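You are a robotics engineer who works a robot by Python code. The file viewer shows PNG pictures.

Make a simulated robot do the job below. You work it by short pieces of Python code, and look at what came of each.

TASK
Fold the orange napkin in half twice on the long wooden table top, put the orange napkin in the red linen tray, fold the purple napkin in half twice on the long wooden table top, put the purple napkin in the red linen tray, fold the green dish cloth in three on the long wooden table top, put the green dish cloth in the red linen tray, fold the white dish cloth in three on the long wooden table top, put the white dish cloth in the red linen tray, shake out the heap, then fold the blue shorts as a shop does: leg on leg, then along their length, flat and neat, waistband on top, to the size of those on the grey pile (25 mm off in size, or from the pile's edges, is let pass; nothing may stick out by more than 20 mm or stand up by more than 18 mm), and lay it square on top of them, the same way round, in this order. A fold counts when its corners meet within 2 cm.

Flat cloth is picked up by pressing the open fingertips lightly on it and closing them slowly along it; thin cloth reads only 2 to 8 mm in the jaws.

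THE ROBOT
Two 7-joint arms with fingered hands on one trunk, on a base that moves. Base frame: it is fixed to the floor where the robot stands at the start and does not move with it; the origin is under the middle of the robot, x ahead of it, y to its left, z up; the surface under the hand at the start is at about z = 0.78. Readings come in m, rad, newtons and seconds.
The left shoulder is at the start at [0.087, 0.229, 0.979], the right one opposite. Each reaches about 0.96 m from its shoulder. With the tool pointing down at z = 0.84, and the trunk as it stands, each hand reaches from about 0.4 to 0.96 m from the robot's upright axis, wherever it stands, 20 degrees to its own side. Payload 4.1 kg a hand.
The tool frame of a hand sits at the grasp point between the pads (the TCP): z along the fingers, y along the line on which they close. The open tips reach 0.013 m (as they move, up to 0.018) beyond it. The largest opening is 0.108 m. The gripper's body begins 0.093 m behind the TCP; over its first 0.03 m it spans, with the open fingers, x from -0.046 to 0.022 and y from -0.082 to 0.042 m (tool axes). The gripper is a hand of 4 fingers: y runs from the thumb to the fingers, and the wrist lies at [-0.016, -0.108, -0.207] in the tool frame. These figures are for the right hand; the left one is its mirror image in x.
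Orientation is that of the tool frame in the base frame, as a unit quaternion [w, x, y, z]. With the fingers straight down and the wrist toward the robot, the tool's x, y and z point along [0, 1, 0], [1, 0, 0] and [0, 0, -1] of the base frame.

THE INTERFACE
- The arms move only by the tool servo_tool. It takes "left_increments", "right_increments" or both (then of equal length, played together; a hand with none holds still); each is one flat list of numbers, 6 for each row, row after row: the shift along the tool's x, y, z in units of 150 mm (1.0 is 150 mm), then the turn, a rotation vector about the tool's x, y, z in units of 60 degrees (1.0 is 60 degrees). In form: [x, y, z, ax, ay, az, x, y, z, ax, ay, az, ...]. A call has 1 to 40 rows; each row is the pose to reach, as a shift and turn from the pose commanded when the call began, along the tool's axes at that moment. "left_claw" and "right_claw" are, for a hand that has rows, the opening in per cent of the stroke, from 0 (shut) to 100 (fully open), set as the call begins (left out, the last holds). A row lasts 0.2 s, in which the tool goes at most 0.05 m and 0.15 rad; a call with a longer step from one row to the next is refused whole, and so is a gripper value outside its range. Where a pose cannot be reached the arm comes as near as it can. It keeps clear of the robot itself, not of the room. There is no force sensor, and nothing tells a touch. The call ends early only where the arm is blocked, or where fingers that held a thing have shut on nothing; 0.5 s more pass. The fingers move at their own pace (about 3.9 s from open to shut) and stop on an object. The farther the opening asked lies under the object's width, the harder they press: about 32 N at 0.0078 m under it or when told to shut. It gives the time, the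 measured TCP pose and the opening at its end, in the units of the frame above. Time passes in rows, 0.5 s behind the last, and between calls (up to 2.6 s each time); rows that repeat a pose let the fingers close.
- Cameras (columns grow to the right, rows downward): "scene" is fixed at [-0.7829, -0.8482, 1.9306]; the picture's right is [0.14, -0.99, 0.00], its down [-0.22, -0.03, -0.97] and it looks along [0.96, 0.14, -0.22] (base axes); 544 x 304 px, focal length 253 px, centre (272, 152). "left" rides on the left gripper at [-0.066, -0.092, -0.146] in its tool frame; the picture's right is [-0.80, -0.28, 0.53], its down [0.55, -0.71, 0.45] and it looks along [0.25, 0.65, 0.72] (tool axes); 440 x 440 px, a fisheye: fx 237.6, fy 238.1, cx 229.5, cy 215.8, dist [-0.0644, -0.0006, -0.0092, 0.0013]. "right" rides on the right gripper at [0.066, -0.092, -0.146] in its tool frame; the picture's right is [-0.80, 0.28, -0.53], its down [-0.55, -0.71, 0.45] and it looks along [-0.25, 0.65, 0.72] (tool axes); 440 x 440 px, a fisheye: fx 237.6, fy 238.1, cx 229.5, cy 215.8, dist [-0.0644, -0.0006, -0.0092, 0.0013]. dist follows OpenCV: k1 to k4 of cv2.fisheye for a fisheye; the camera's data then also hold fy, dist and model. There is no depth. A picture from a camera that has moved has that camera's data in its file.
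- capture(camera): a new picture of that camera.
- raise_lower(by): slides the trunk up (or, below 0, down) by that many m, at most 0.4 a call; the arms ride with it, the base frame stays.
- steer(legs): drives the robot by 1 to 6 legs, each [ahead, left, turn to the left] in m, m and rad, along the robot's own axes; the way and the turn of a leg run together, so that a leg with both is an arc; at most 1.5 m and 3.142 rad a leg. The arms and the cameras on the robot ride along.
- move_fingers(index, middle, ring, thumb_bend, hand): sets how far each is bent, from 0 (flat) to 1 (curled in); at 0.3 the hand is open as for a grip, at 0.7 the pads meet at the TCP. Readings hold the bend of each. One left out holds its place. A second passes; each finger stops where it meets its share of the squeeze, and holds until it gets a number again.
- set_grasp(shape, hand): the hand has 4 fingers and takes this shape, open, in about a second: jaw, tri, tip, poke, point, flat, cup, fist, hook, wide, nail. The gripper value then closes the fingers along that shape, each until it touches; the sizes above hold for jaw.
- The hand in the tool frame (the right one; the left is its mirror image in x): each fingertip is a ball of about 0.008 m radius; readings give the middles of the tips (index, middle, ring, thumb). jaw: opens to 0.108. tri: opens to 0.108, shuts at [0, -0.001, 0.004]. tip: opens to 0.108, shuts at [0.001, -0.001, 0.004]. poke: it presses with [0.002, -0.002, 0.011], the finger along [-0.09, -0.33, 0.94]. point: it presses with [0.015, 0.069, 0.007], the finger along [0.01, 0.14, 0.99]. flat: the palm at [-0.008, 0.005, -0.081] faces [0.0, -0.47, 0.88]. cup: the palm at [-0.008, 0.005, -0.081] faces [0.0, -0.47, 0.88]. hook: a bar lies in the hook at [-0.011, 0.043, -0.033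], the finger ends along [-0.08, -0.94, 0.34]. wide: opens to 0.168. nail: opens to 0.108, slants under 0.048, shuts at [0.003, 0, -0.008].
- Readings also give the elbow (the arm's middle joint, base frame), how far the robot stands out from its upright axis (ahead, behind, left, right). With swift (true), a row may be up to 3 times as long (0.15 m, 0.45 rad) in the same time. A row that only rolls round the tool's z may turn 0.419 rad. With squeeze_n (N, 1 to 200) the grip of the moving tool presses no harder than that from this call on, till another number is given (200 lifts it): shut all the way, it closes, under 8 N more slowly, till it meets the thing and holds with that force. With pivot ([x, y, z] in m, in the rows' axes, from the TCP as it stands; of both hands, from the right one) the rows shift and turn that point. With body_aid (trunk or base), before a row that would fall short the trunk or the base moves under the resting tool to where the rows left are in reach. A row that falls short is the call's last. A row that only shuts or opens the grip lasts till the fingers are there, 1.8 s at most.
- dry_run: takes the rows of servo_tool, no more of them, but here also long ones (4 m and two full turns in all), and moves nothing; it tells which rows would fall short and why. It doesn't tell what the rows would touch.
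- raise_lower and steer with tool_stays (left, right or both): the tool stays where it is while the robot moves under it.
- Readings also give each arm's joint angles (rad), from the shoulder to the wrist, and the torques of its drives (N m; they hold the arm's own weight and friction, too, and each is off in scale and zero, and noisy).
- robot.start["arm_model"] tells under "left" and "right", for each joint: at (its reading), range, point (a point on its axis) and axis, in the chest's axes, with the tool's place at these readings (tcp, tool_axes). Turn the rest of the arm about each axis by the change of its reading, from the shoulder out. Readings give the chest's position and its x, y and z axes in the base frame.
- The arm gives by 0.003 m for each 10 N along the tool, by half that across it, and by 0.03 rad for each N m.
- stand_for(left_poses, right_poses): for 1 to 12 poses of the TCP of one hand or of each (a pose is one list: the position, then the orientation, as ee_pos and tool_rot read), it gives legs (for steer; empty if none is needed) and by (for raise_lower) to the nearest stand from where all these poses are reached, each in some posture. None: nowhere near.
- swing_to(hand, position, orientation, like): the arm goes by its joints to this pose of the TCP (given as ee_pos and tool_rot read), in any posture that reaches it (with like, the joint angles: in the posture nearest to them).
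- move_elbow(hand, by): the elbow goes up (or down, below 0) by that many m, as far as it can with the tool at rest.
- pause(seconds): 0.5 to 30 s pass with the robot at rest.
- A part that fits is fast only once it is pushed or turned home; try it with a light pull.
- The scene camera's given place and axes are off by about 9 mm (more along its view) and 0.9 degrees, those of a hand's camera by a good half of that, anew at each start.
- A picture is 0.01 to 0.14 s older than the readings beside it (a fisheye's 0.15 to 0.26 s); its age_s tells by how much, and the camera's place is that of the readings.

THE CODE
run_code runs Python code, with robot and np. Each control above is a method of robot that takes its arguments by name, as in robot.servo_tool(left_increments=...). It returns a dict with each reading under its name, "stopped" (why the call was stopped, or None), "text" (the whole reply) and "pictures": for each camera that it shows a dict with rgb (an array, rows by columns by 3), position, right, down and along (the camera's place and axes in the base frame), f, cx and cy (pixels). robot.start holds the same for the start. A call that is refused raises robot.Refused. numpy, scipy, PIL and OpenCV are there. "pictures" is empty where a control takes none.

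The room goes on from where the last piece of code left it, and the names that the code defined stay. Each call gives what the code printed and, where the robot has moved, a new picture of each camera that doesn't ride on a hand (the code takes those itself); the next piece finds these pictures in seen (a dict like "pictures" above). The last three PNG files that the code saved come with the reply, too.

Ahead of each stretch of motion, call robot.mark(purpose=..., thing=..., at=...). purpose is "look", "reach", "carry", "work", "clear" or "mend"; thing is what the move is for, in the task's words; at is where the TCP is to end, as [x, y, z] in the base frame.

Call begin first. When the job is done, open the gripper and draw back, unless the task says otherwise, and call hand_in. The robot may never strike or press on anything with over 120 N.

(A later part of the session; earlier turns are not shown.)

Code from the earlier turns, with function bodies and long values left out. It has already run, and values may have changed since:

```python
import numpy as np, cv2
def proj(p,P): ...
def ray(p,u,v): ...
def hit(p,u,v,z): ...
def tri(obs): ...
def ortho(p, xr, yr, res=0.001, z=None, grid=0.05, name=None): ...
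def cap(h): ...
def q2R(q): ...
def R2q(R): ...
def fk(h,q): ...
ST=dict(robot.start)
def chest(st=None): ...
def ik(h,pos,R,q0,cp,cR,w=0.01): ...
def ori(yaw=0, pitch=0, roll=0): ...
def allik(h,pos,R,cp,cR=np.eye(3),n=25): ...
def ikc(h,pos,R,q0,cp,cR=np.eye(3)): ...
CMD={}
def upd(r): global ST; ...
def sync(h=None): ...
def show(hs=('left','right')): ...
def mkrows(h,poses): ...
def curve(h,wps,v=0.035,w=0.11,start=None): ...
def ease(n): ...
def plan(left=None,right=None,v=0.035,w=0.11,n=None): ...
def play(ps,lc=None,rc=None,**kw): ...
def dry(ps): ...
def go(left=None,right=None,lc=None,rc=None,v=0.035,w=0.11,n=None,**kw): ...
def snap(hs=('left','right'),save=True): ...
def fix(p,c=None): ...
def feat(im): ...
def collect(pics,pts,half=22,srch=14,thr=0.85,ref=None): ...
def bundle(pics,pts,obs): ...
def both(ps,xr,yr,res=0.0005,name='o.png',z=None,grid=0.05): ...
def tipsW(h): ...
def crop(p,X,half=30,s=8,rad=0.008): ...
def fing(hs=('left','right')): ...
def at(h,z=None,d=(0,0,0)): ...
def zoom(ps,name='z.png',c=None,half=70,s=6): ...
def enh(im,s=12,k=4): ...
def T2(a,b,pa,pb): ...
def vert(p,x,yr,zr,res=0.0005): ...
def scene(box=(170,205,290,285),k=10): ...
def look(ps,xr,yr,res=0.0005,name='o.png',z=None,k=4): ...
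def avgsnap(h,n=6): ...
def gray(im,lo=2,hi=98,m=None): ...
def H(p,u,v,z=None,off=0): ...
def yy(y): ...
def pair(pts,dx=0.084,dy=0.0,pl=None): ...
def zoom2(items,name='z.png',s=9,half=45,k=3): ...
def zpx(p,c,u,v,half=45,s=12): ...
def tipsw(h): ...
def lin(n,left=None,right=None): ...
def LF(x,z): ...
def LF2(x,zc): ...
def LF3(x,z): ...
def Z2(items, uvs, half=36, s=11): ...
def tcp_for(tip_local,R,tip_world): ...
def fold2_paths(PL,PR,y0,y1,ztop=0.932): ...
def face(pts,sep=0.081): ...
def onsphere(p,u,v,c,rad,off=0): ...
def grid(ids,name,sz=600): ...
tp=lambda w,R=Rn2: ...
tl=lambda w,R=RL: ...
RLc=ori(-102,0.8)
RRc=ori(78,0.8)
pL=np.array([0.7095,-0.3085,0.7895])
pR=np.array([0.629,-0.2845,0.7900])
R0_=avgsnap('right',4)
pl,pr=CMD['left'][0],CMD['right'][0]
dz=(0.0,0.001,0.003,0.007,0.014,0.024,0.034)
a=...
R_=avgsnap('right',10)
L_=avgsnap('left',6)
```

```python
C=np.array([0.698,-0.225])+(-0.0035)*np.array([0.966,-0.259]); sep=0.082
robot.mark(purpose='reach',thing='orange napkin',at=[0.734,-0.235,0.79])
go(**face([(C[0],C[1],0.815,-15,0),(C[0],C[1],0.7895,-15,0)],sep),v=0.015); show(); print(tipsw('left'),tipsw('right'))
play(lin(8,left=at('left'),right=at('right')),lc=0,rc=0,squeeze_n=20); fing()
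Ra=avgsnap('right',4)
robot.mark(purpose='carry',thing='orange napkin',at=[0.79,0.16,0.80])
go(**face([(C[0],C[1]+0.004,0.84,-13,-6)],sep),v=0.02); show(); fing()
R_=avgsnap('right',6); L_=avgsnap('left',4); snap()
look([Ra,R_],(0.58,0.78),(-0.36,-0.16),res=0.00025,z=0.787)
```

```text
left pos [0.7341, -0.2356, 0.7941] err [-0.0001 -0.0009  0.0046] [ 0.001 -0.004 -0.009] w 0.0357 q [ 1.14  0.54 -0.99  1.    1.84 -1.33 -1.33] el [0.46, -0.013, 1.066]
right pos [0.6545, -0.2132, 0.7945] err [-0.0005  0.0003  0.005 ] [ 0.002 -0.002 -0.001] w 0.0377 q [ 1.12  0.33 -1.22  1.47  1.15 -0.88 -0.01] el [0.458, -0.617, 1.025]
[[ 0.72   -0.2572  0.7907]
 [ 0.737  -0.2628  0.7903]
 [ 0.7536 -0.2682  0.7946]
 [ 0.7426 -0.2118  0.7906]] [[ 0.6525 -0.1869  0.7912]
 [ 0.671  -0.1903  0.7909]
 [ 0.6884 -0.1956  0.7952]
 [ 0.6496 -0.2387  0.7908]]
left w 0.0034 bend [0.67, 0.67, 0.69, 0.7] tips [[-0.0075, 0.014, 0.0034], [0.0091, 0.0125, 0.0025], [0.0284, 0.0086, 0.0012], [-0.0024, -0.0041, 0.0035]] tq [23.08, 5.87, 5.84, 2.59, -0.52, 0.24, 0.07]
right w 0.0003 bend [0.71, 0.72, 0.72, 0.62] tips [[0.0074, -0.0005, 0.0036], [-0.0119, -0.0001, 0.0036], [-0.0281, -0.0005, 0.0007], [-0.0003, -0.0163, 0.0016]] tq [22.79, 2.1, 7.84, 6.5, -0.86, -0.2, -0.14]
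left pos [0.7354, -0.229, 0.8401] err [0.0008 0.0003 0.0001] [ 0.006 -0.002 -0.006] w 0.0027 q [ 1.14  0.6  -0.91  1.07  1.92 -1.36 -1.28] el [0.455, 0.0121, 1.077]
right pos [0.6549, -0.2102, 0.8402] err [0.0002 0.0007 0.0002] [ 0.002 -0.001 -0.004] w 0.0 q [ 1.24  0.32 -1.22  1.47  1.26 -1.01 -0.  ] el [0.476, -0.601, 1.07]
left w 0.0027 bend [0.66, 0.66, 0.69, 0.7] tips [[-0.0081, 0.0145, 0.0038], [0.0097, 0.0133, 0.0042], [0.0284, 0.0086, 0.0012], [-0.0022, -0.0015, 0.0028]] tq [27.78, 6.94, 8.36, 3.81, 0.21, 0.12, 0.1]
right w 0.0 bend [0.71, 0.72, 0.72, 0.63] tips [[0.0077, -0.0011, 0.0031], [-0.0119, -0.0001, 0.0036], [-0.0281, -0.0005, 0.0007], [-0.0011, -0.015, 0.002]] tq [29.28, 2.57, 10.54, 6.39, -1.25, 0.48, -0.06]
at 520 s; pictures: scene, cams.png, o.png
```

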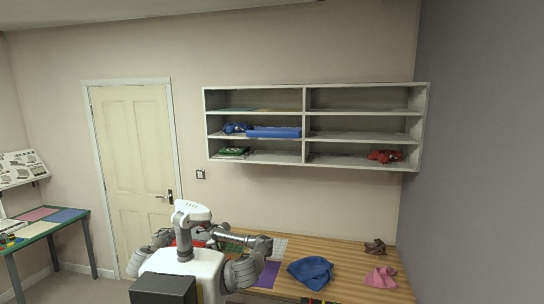

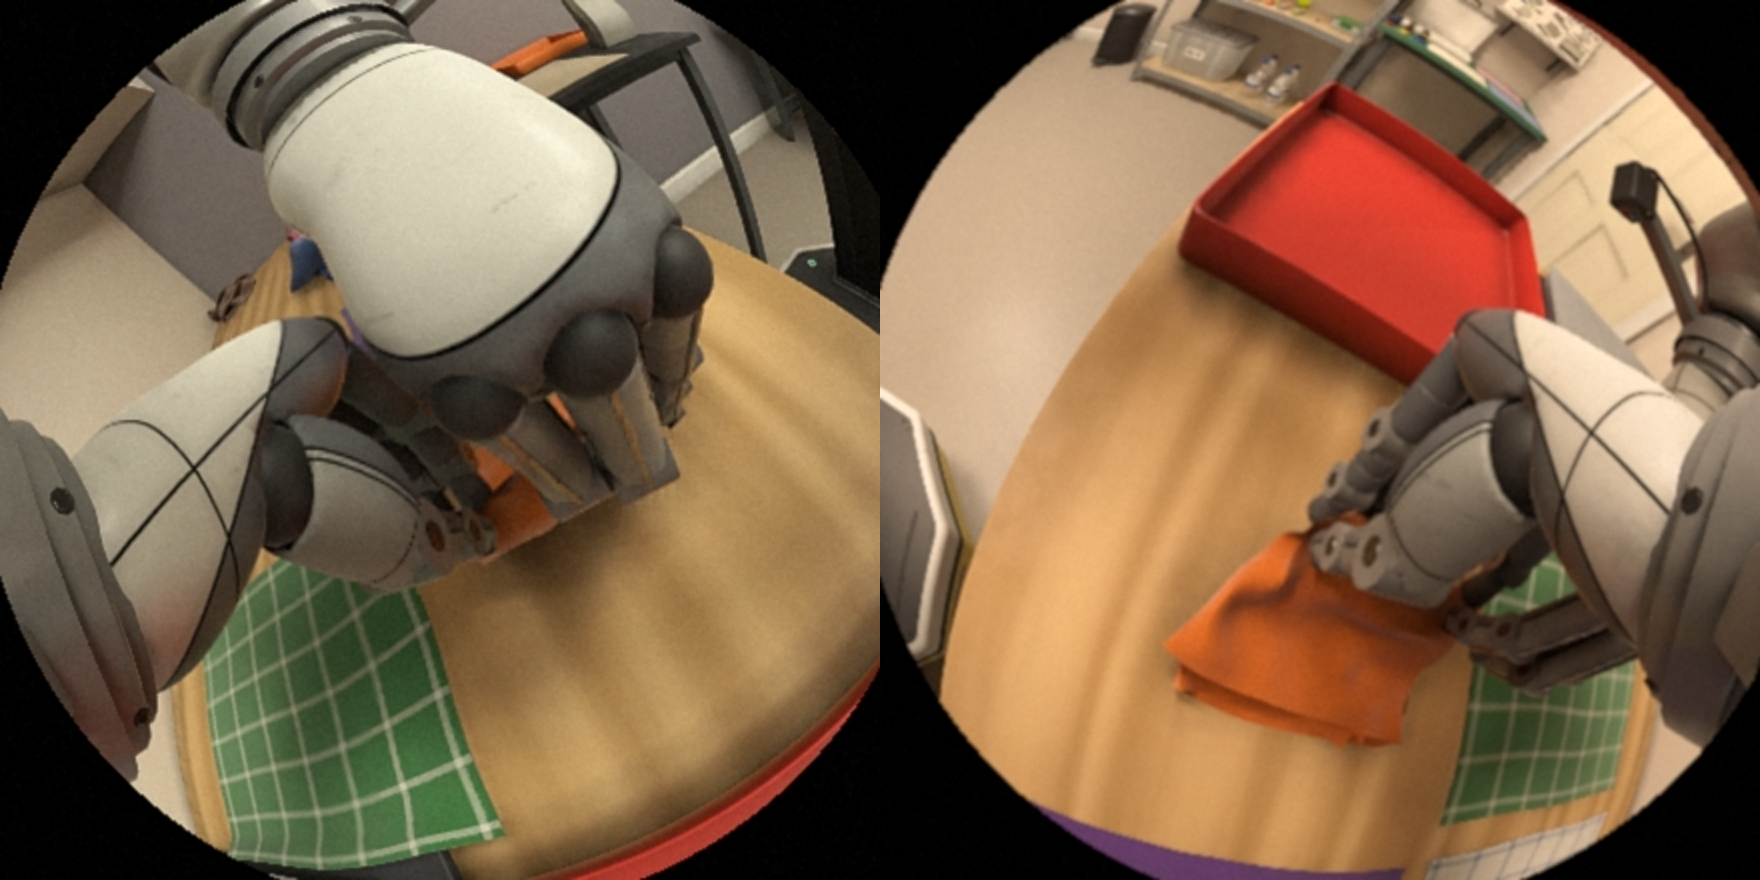

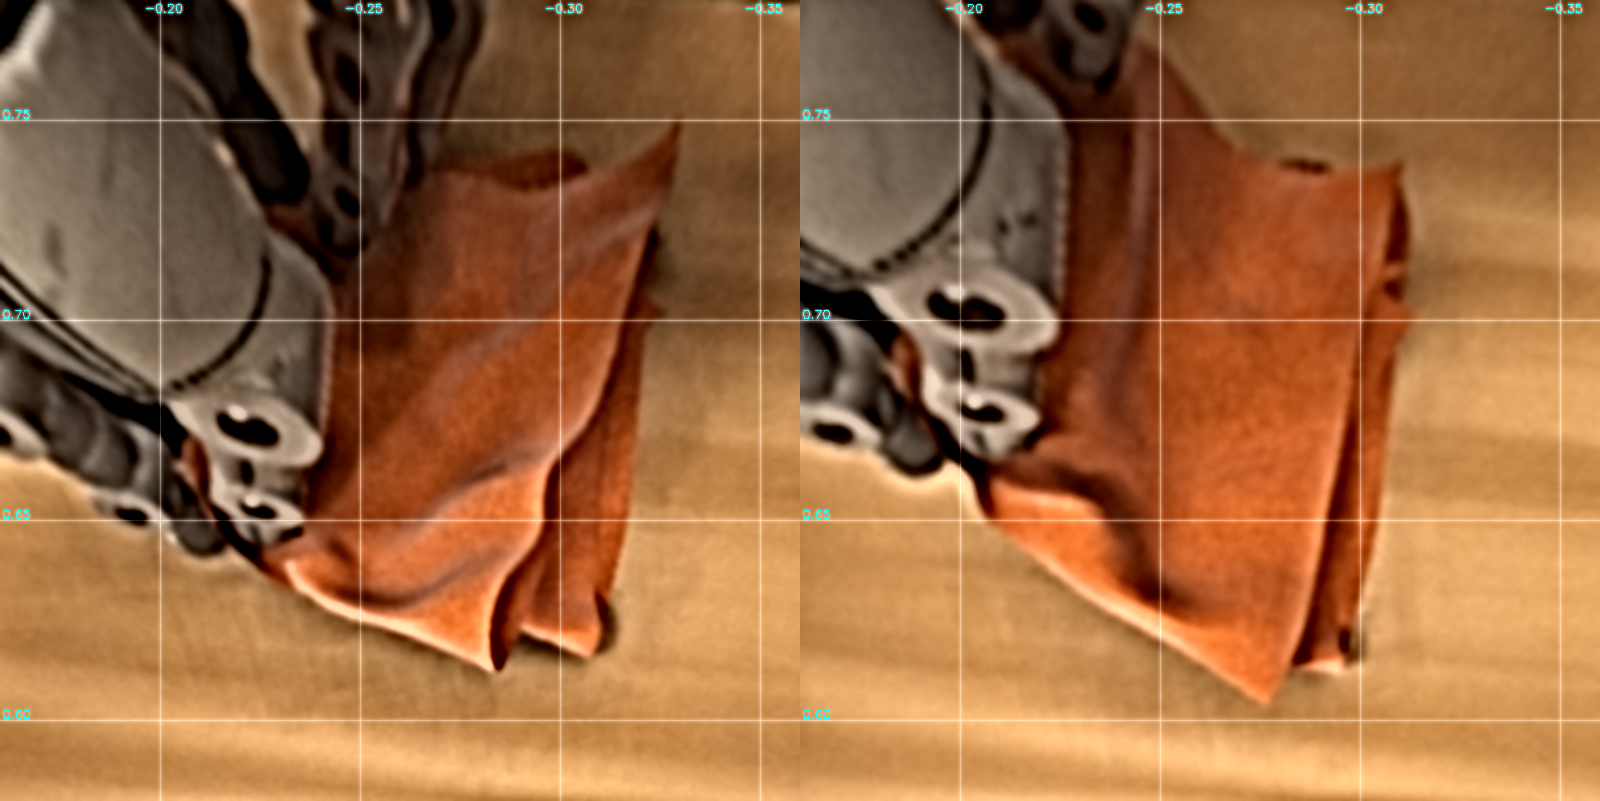

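```python
robot.mark(purpose='carry',thing='orange napkin',at=[0.694,0.14,0.80])
go(**face([(0.682,-0.228,0.90,-9,-10),(0.655,-0.245,0.962,-3,-12)],sep),v=0.03); 
r=upd(robot.steer(legs=[[0,0.26,0]])); sync(); show(); print(r['stopped']); print({k:v for k,v in ST.items() if 'base' in k or 'chest' in k})
R_=avgsnap('right',4); L_=avgsnap('left',4); snap()
```

```text
left pos [0.6945, 0.0202, 0.9621] err [0. 0. 0.] [0. 0. 0.] w 0.0027 q [ 1.14  0.84 -0.85  1.53  1.99 -1.18 -0.86] el [0.425, 0.356, 1.116]
right pos [0.6133, 0.0244, 0.9619] err [0. 0. 0.] [0. 0. 0.] w 0.0 q [ 1.4   0.45 -1.12  1.67  1.48 -1.26 -0.05] el [0.491, -0.36, 1.146]
None
{'chest position': [0.0248, -0.0857, 1.1695], 'chest axes': [[1.0, 0.0041, -0.0051], [-0.0041, 1.0, -0.0007], [0.0051, 0.0008, 1.0]]}
at 525 s; pictures: scene, cams.png
```

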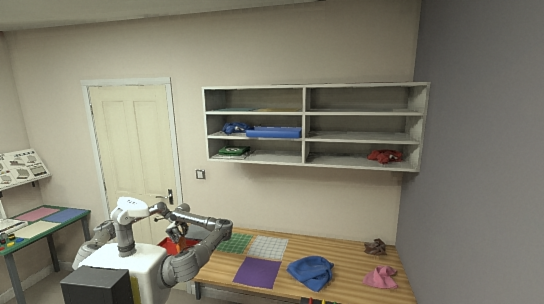

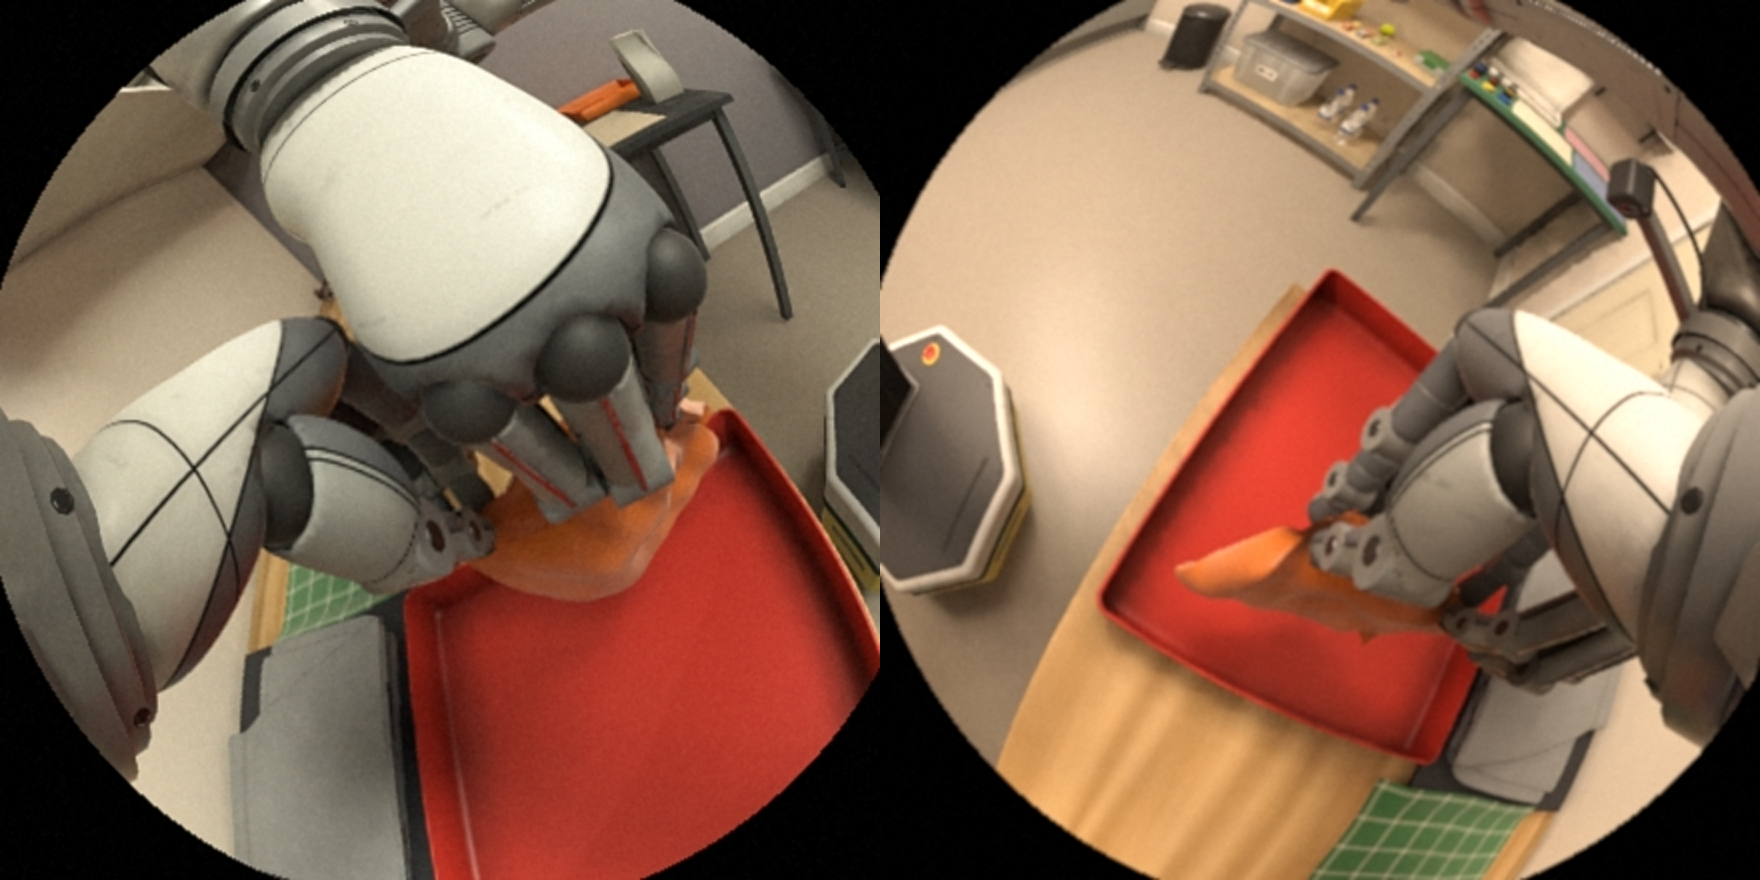

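```python
for uv in [(1098,603),(1432,765),(1333,268)]: H(R_,*uv,0.828,880)
H(L_,405,592,0.828); H(L_,725,410,0.828)
print(onsphere(R_,1177,571,np.array([0.608,0.024,0.958]),0.095,880))
print(onsphere(R_,1367,643,np.array([0.695,0.02,0.958]),0.105,880))
pts=[(0.658,0.012,0.915,-3,-16),(0.658,0.035,0.888,-3,-20),(0.658,0.09,0.845,-3,-22),(0.658,0.145,0.803,-3,-20)]
d=dry(face(pts,sep))
```

```text
[ 0.5406 -0.0573  0.828 ]
[ 0.8282 -0.0902  0.828 ]
[0.5743 0.277  0.828 ]
[ 0.8275 -0.0886  0.828 ]
[ 0.5448 -0.0552  0.828 ]
([array([ 0.556, -0.029,  1.017]), array([ 0.572, -0.018,  0.881])], np.float64(0.0047166213133026935))
([array([ 0.615, -0.025,  1.009]), array([ 0.705, -0.007,  0.857])], np.float64(0.007881606165868818))
every row is in reach
left fingertips at the last pose, as now bent (base frame): [[0.69, 0.128, 0.804], [0.707, 0.128, 0.804], [0.726, 0.132, 0.805], [0.697, 0.143, 0.799]]
right fingertips at the last pose, as now bent (base frame): [[0.609, 0.146, 0.8], [0.629, 0.145, 0.799], [0.645, 0.145, 0.802], [0.617, 0.132, 0.806]]
at 525 s; pictures: scene
```

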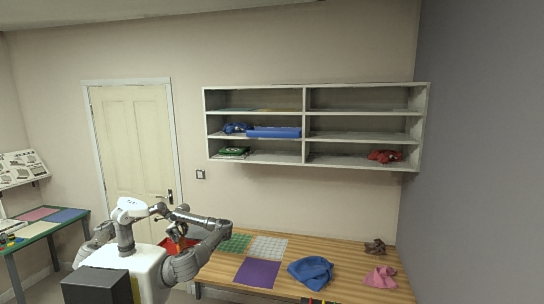

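```python
pts=[(0.659,0.027,0.92,-3,-16),(0.659,0.05,0.888,-3,-20),(0.660,0.105,0.845,-3,-22),(0.661,0.16,0.804,-3,-20)]
play(plan(**face(pts,sep),v=0.022)); show()
R_=avgsnap('right',10); L_=avgsnap('left',4); snap()
look([R_],(0.55,0.75),(0.0,0.20),res=0.00022,z=0.791)
```

```text
left pos [0.7018, 0.158, 0.8039] err [-0.0001  0.0001 -0.0001] [-0.001 -0.001 -0.   ] w 0.0027 q [ 0.89  0.79 -0.71  1.08  2.11 -1.36 -1.44] el [0.388, 0.366, 1.034]
right pos [0.6205, 0.162, 0.8037] err [ 0.0004 -0.0001 -0.0003] [-0.003 -0.003 -0.002] w 0.0 q [ 1.47 -0.09 -1.42  0.94  1.52 -1.08 -0.23] el [0.452, -0.161, 1.109]
at 528 s; pictures: scene, cams.png, o.png
```

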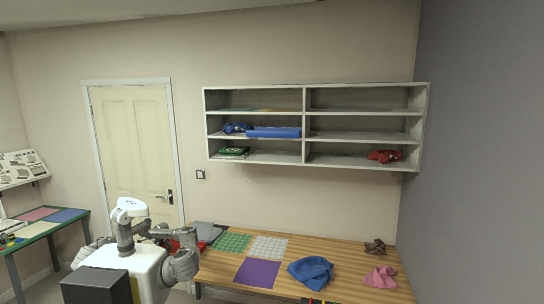

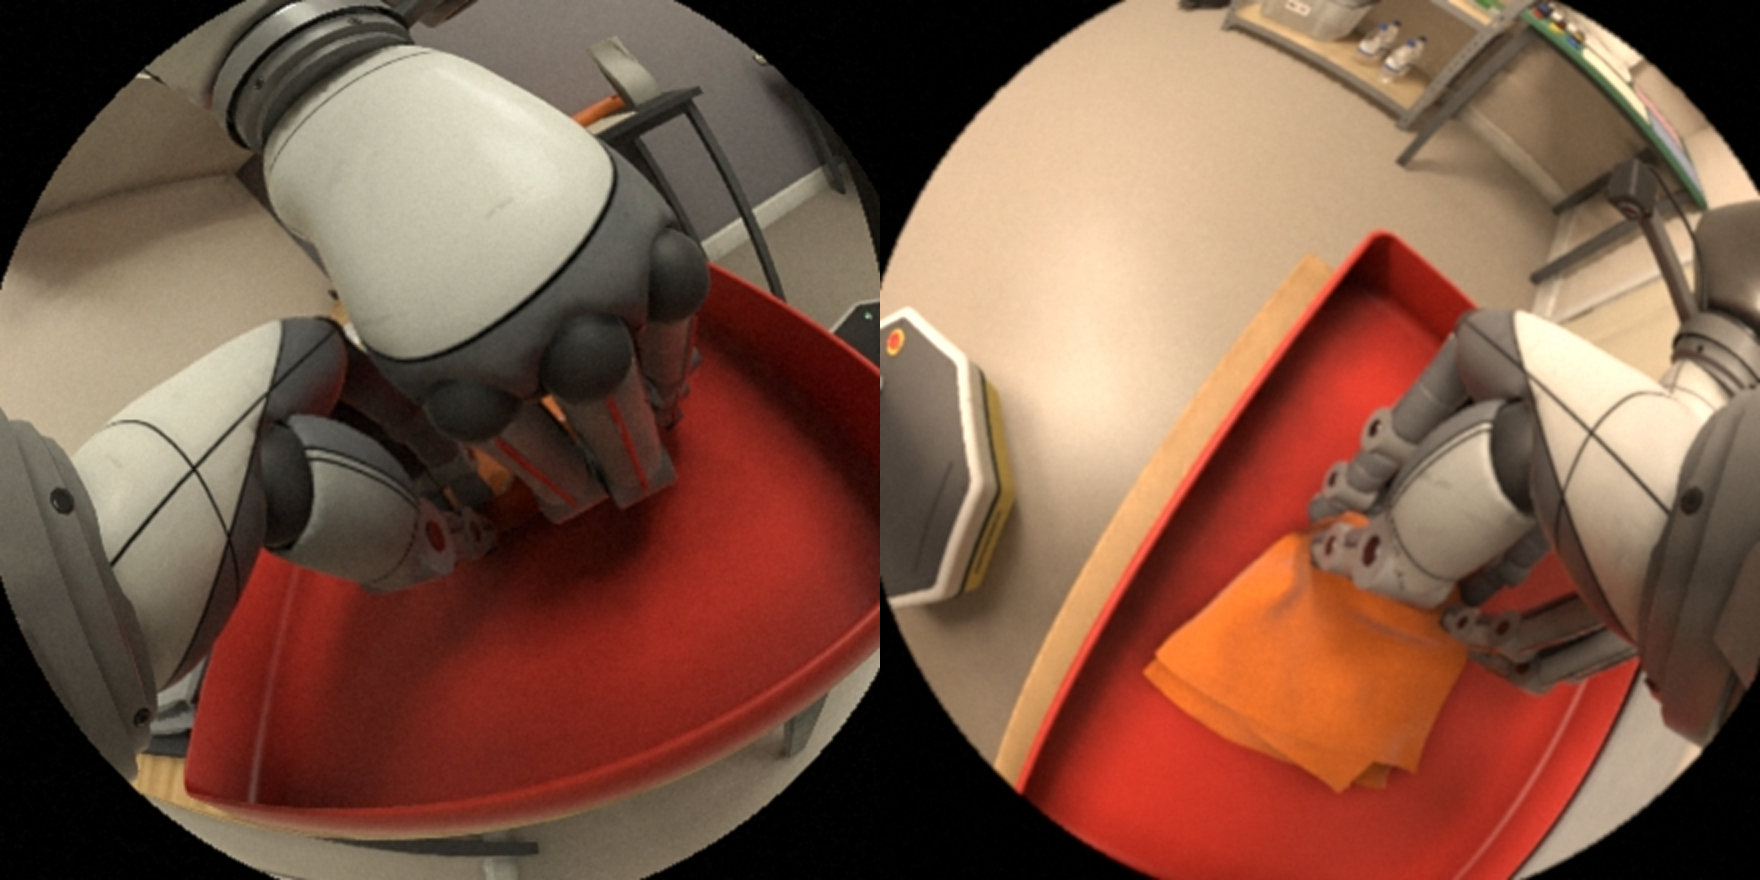

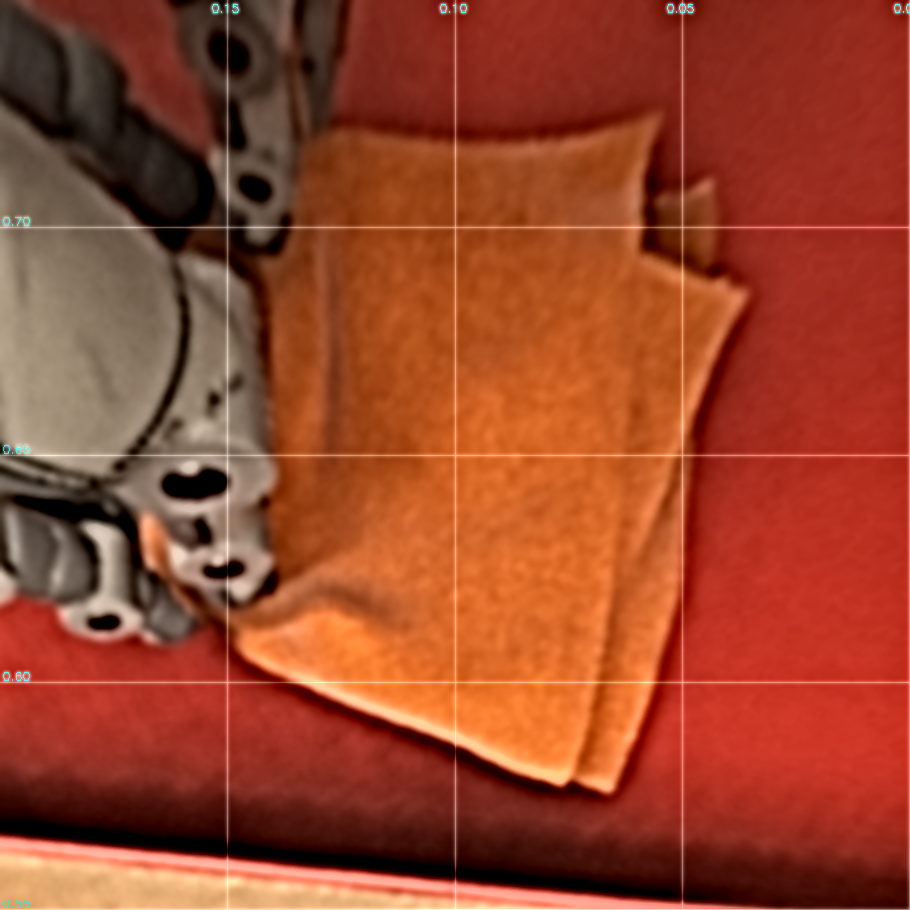

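```python
R_lay=R_
robot.mark(purpose='clear',thing='orange napkin',at=[0.70,0.16,0.86])
pl,Rl=CMD['left']; pr,Rr=CMD['right']
dz=(0.0,0.001,0.004,0.009,0.018,0.03)
play({'left':[(pl+[0,0,z],Rl) for z in dz],'right':[(pr+[0,0,z],Rr) for z in dz]},lc=32,rc=32)
robot.mark(purpose='mend',thing='orange napkin',at=[0.70,0.05,0.795])
a=plan(left=[([0.725,0.175,0.875],ori(-88,14)),([0.78,0.20,0.885],ori(-80,10))],right=[([0.615,0.125,0.865],ori(80,-10)),([0.66,0.055,0.855],ori(45,0)),([0.715,0.04,0.835],ori(20,0.8))],v=0.03)
d=dry(a)
if 'every row is in reach' in d['text']:
    play(a); show()
    R_=avgsnap('right',10); L_=avgsnap('left',8); snap()
    look([R_,L_],(0.56,0.76),(0.0,0.20),res=0.00025,z=0.791)
    it=[(R_,[0.703,0.05,0.792]),(L_,[0.703,0.05,0.792])]
    zoom2(it,half=36,s=11,k=5)
```

```text
every row is in reach
left fingertips at the last pose, as now bent (base frame): [[0.775, 0.173, 0.885], [0.794, 0.176, 0.885], [0.812, 0.18, 0.889], [0.777, 0.225, 0.877]]
right fingertips at the last pose, as now bent (base frame): [[0.735, 0.056, 0.832], [0.742, 0.039, 0.832], [0.749, 0.022, 0.836], [0.692, 0.029, 0.832]]
left pos [0.7802, 0.1997, 0.885] err [ 0.0002 -0.0003  0.    ] [-0.005  0.002 -0.004] w 0.036 q [ 1.1   0.81 -0.78  0.95  1.97 -1.33 -1.21] el [0.424, 0.3509, 1.101]
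right pos [0.7146, 0.0392, 0.8357] err [-0.0004 -0.0008  0.0007] [ 0.001  0.004 -0.001] w 0.0354 q [ 1.29  0.33 -1.44  1.48  0.68 -1.1   1.3 ] el [0.48, -0.33, 1.081]
at 534 s; pictures: scene, cams.png, o.png, z.png
```

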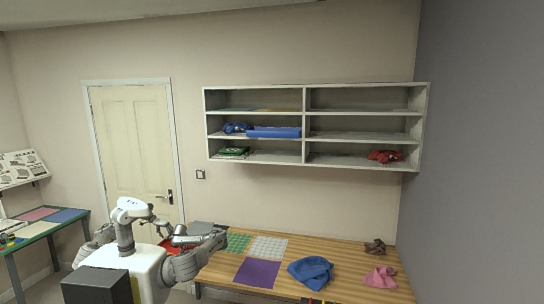

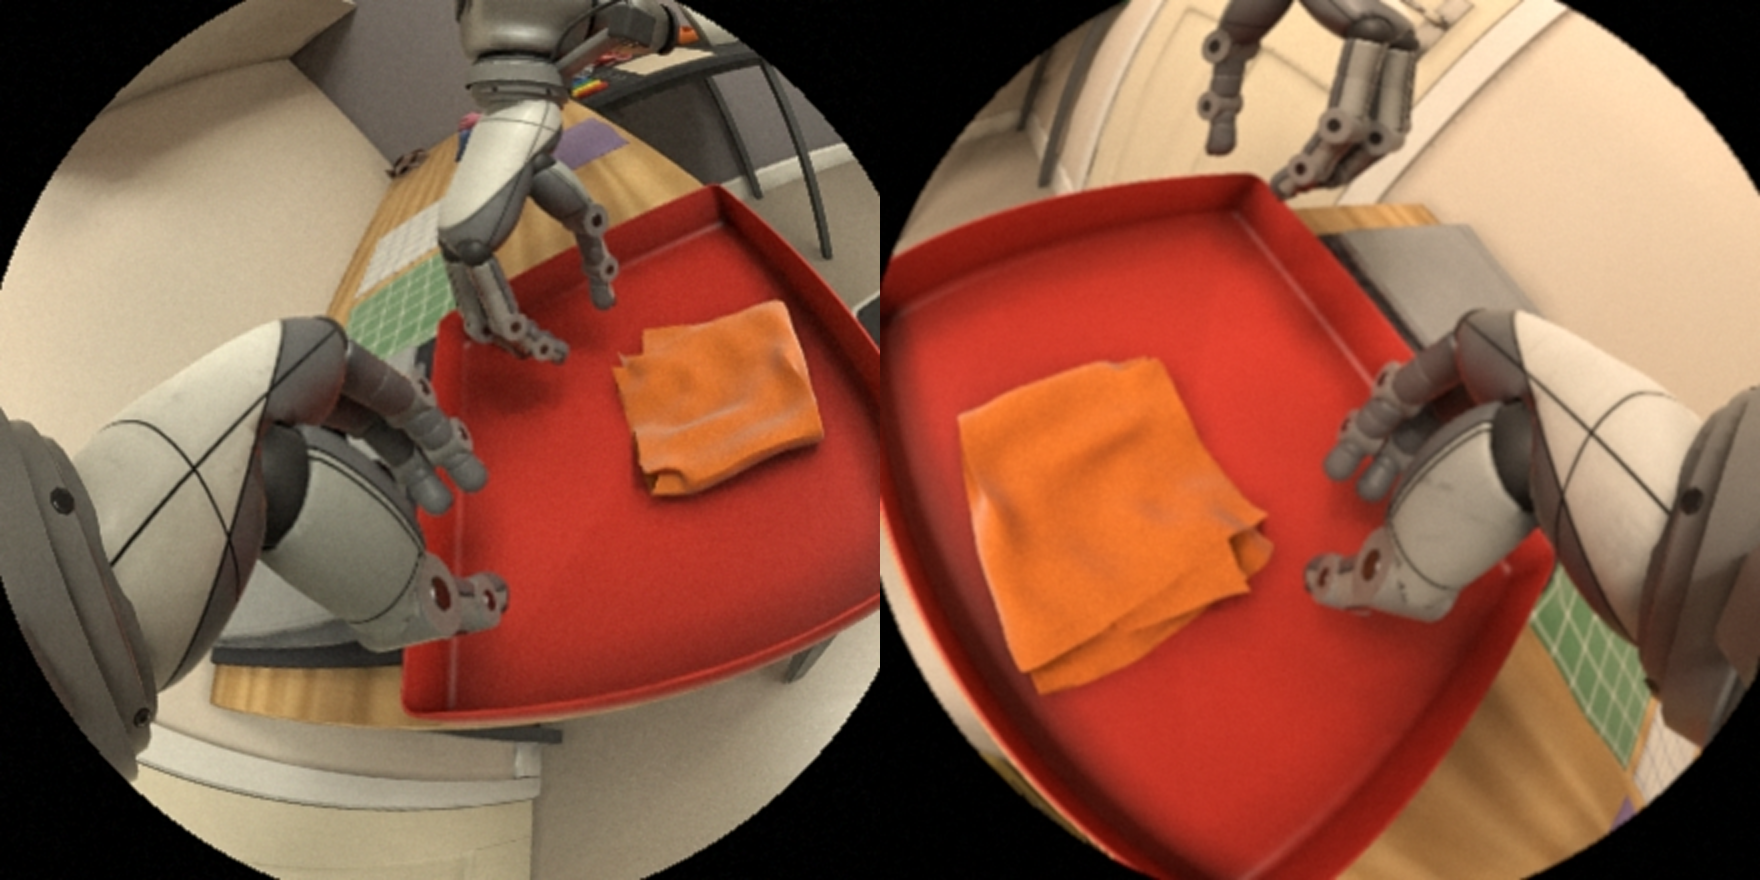

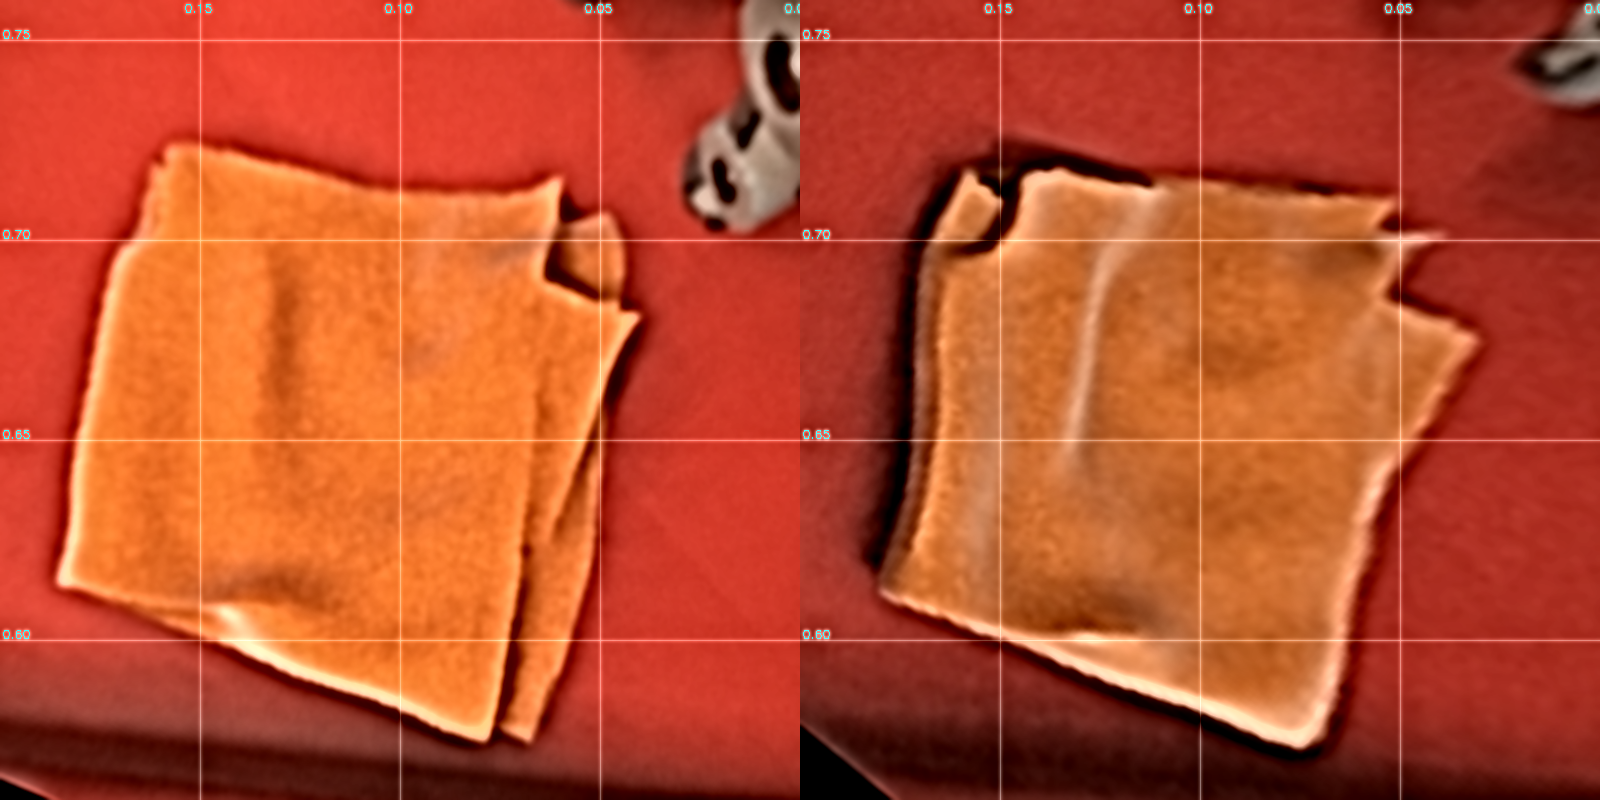

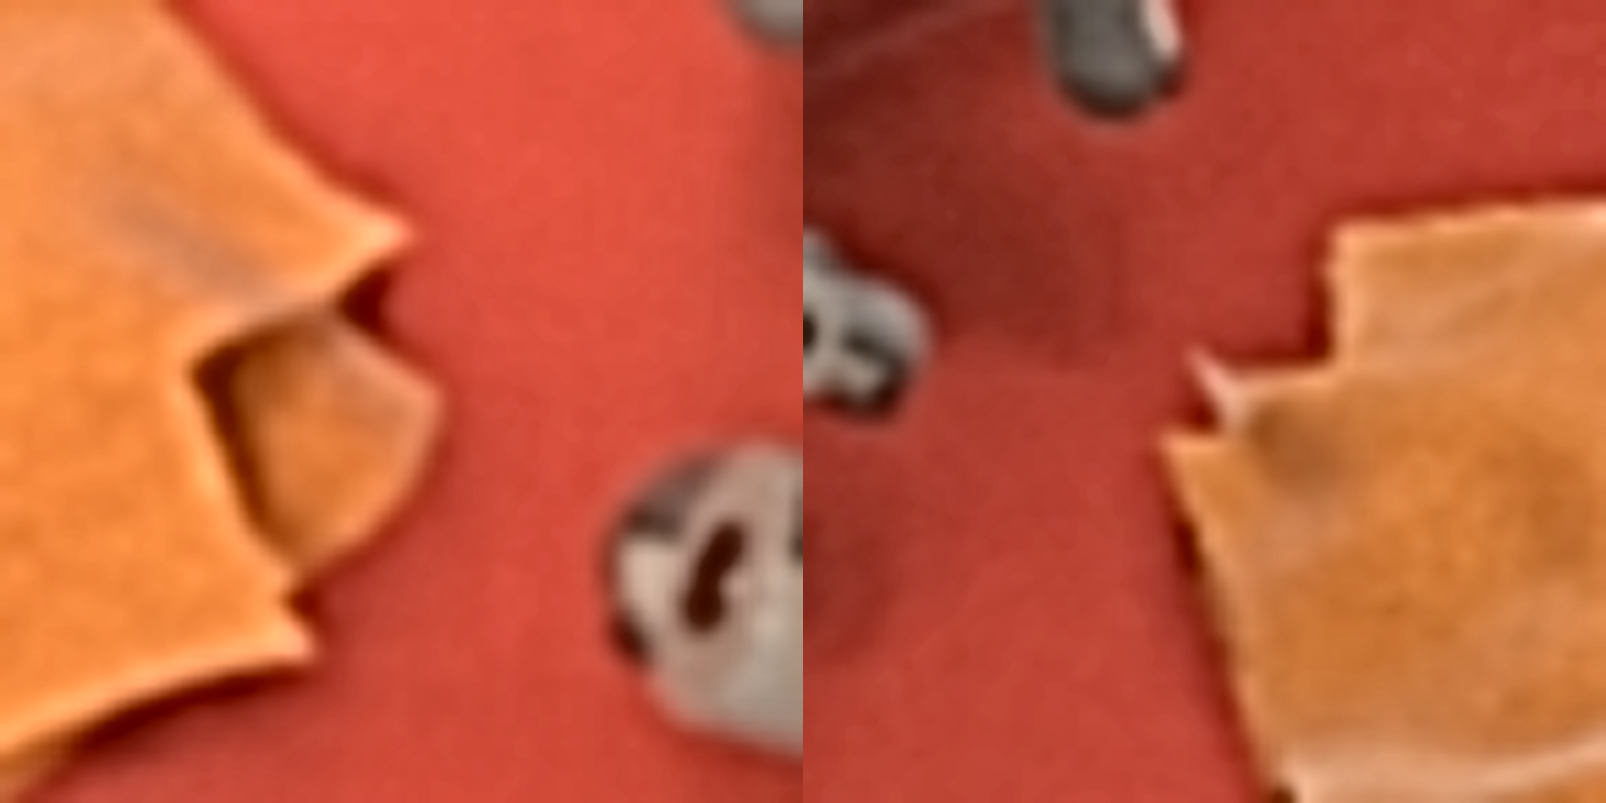

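```python
A_=Z2(it,[(415,233),(1163,437)]); B_=Z2(it,[(315,660),(1335,228)]); I_=Z2(it,[(440,395),(1192,352)])
print(np.linalg.norm(A_-B_),np.linalg.norm(A_-I_),np.linalg.norm(I_-B_))
T2(L_,R_,(782,302),(1037,695)); T2(L_,R_,(822,438),(958,413))
```

```text
[0.71   0.0602 0.7996] [0.0006 0.0006]
[0.677  0.041  0.7996] [0.0003 0.0003]
[0.7016 0.049  0.7996] [0.0004 0.0004]
0.03820581223378063 0.014001193028979876 0.025905189958707015
[0.572 0.068 0.785] 0.0013
[0.615 0.183 0.797] 0.0001
at 534 s; pictures: none, as the robot has not moved
```

```python
Rt=R_; Lt=L_
a=plan(right=[([0.735,0.035,0.86],ori(60,15)),([0.752,0.04,0.864],ori(82,47))],v=0.03)
d=dry(a)
robot.mark(purpose='look',thing='orange napkin',at=[0.752,0.04,0.864])
if 'every row is in reach' in d['text']:
    play(a); show()
    R_=avgsnap('right',14); snap(); print(R_['position'])
    zoom2([(R_,[0.685,0.06,0.792])],half=36,s=15,k=5)
```

```text
every row is in reach
right fingertips at the last pose, as now bent (base frame): [[0.746, 0.06, 0.879], [0.765, 0.058, 0.88], [0.782, 0.053, 0.883], [0.752, 0.024, 0.843]]
left pos [0.7803, 0.2004, 0.8844] err [ 0.0003  0.0004 -0.0006] [-0.005  0.002 -0.004] w 0.036 q [ 1.1   0.81 -0.78  0.95  1.97 -1.33 -1.21] el [0.424, 0.351, 1.1]
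right pos [0.7529, 0.0395, 0.8649] err [ 0.0009 -0.0005  0.0009] [ 0.003 -0.006  0.002] w 0.0354 q [ 1.38  0.38 -2.03  1.01  1.    0.83  0.61] el [0.486, -0.348, 1.106]
[ 0.6653 -0.1192  0.8967]
at 537 s; pictures: scene, cams.png, z.png
```

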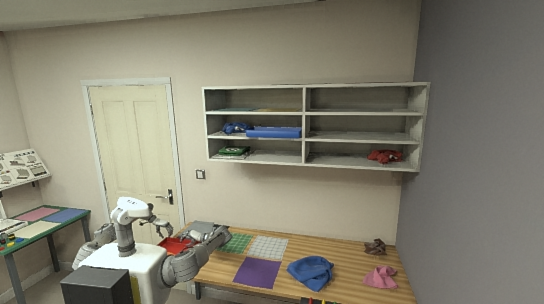

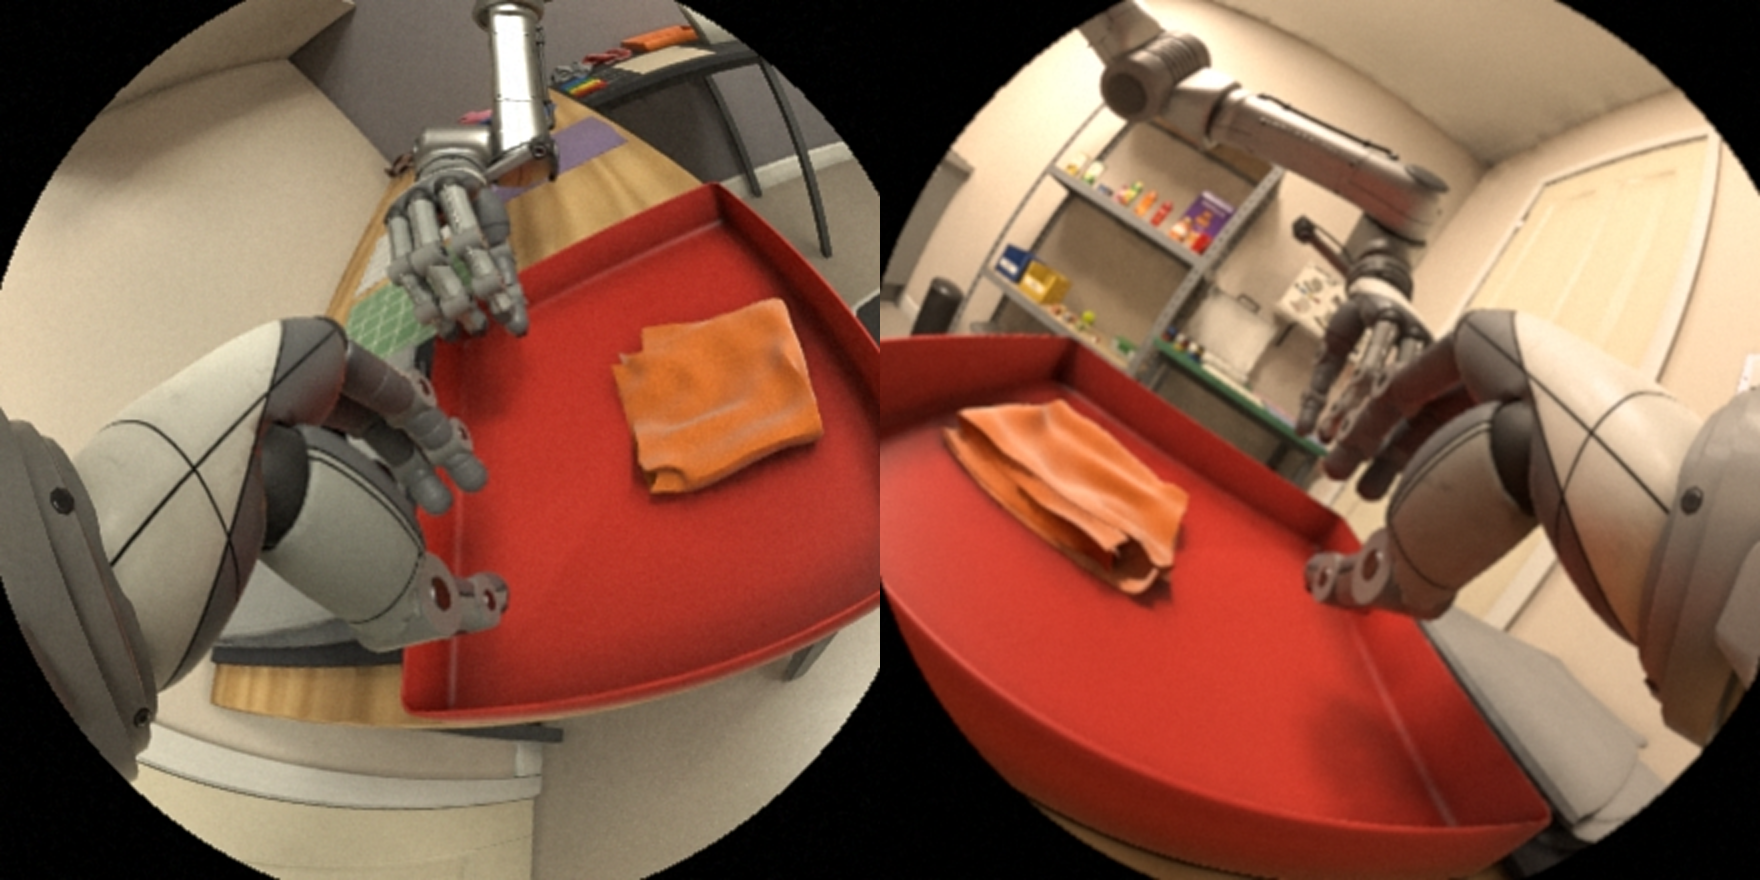

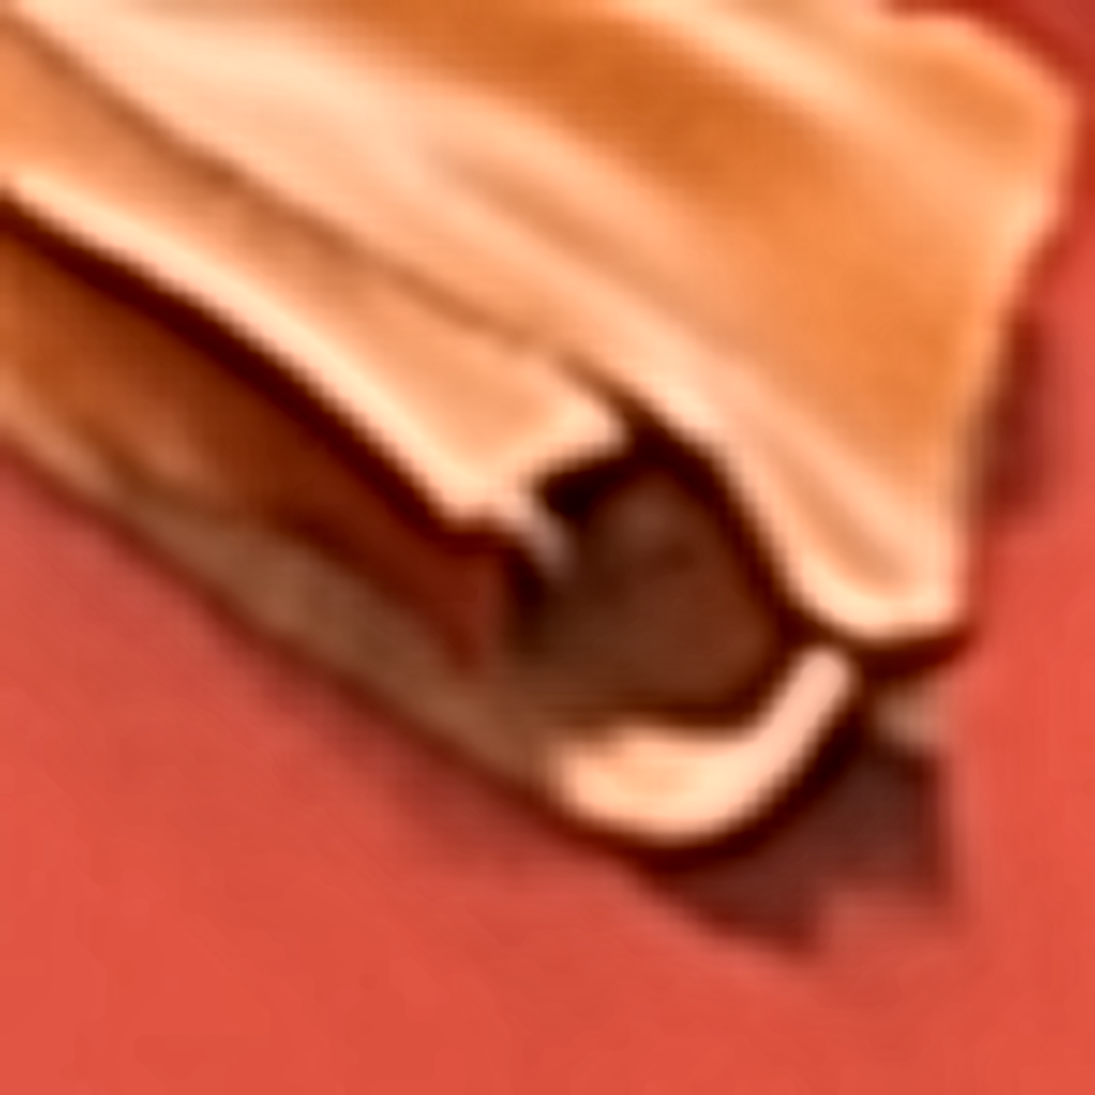

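```python
Rg=ori(22,0.8); pg=np.array([0.686,0.0565,0.7935])
a=plan(right=[([0.735,0.042,0.862],ori(72,18)),([0.70,0.052,0.845],ori(35,2)),(pg+[0,0,0.03],Rg)],v=0.03)
d=dry(a)
robot.mark(purpose='mend',thing='orange napkin',at=[float(x) for x in pg])
if 'every row is in reach' in d['text']:
    play(a,rc=31); show(); print(tipsw('right'))
```

```text
every row is in reach
right fingertips at the last pose, as now bent (base frame): [[0.705, 0.073, 0.82], [0.713, 0.056, 0.82], [0.721, 0.04, 0.824], [0.663, 0.044, 0.82]]
left pos [0.7804, 0.2004, 0.8844] err [ 0.0004  0.0004 -0.0006] [-0.005  0.002 -0.004] w 0.036 q [ 1.1   0.81 -0.78  0.95  1.97 -1.33 -1.21] el [0.424, 0.351, 1.1]
right pos [0.6858, 0.0563, 0.8236] err [-0.0002 -0.0002  0.0001] [0.001 0.001 0.003] w 0.0354 q [ 1.37  0.33 -1.6   1.54  0.68 -1.04  1.44] el [0.487, -0.322, 1.107]
[[0.705  0.0737 0.8198]
 [0.7126 0.0563 0.8193]
 [0.7196 0.0396 0.824 ]
 [0.6632 0.0442 0.8201]]
at 541 s; pictures: scene
```

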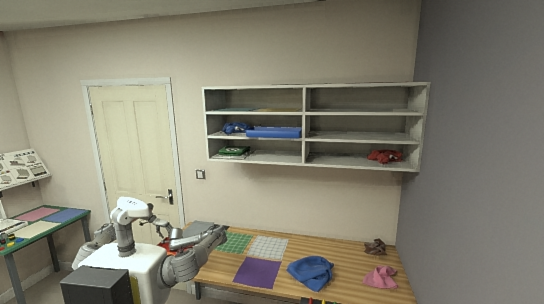

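```python
Rg=ori(17,0.8); pg=np.array([0.6852,0.061,0.7935])
go(right=[(pg+[0,0,0.014],Rg),(pg,Rg)],v=0.01); show(); print(tipsw('right'))
L0=avgsnap('left',4); R0_=avgsnap('right',4)
play(lin(8,right=at('right')),rc=0,squeeze_n=20); show(); fing()
R_=avgsnap('right',6); L_=avgsnap('left',6); snap()
zoom2([(R0_,[0.688,0.058,0.792]),(R_,[0.688,0.058,0.792]),(L_,[0.688,0.058,0.792])],half=36,s=8,k=5)
```

```text
left pos [0.7798, 0.2, 0.8846] err [-0.0002  0.     -0.0004] [-0.004  0.    -0.004] w 0.036 q [ 1.1   0.8  -0.78  0.94  1.97 -1.33 -1.22] el [0.425, 0.349, 1.101]
right pos [0.6847, 0.0602, 0.7976] err [-0.0005 -0.0008  0.0041] [-0.001  0.001 -0.003] w 0.0354 q [ 1.34  0.27 -1.62  1.48  0.64 -1.08  1.53] el [0.482, -0.306, 1.089]
[[0.7046 0.076  0.794 ]
 [0.7102 0.0575 0.7937]
 [0.7139 0.0401 0.7975]
 [0.6625 0.053  0.7955]]
left pos [0.78, 0.2004, 0.8847] err [-0.      0.0004 -0.0003] [-0.004  0.    -0.004] w 0.036 q [ 1.1   0.81 -0.78  0.94  1.97 -1.33 -1.22] el [0.425, 0.35, 1.101]
right pos [0.6852, 0.0609, 0.797] err [ 0.     -0.0001  0.0035] [ 0.003 -0.007 -0.003] w 0.0078 q [ 1.34  0.27 -1.62  1.48  0.63 -1.08  1.54] el [0.482, -0.306, 1.087]
left w 0.036 bend [0.57, 0.57, 0.57, 0.56] tips [[-0.0088, 0.0251, 0.0041], [0.0094, 0.0245, 0.0037], [0.0281, 0.0245, 0.0003], [0.0018, -0.0255, 0.0027]] tq [27.16, 9.93, 7.71, 3.77, 0.28, 0.41, 0.16]
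right w 0.0078 bend [0.69, 0.68, 0.71, 0.68] tips [[0.0077, 0.0103, 0.0039], [-0.0093, 0.0109, 0.0046], [-0.0288, 0.0052, -0.0001], [0.0018, -0.0051, 0.0011]] tq [24.17, 3.59, 8.09, 4.5, -0.79, -0.21, -0.22]
at 545 s; pictures: scene, cams.png, z.png
```

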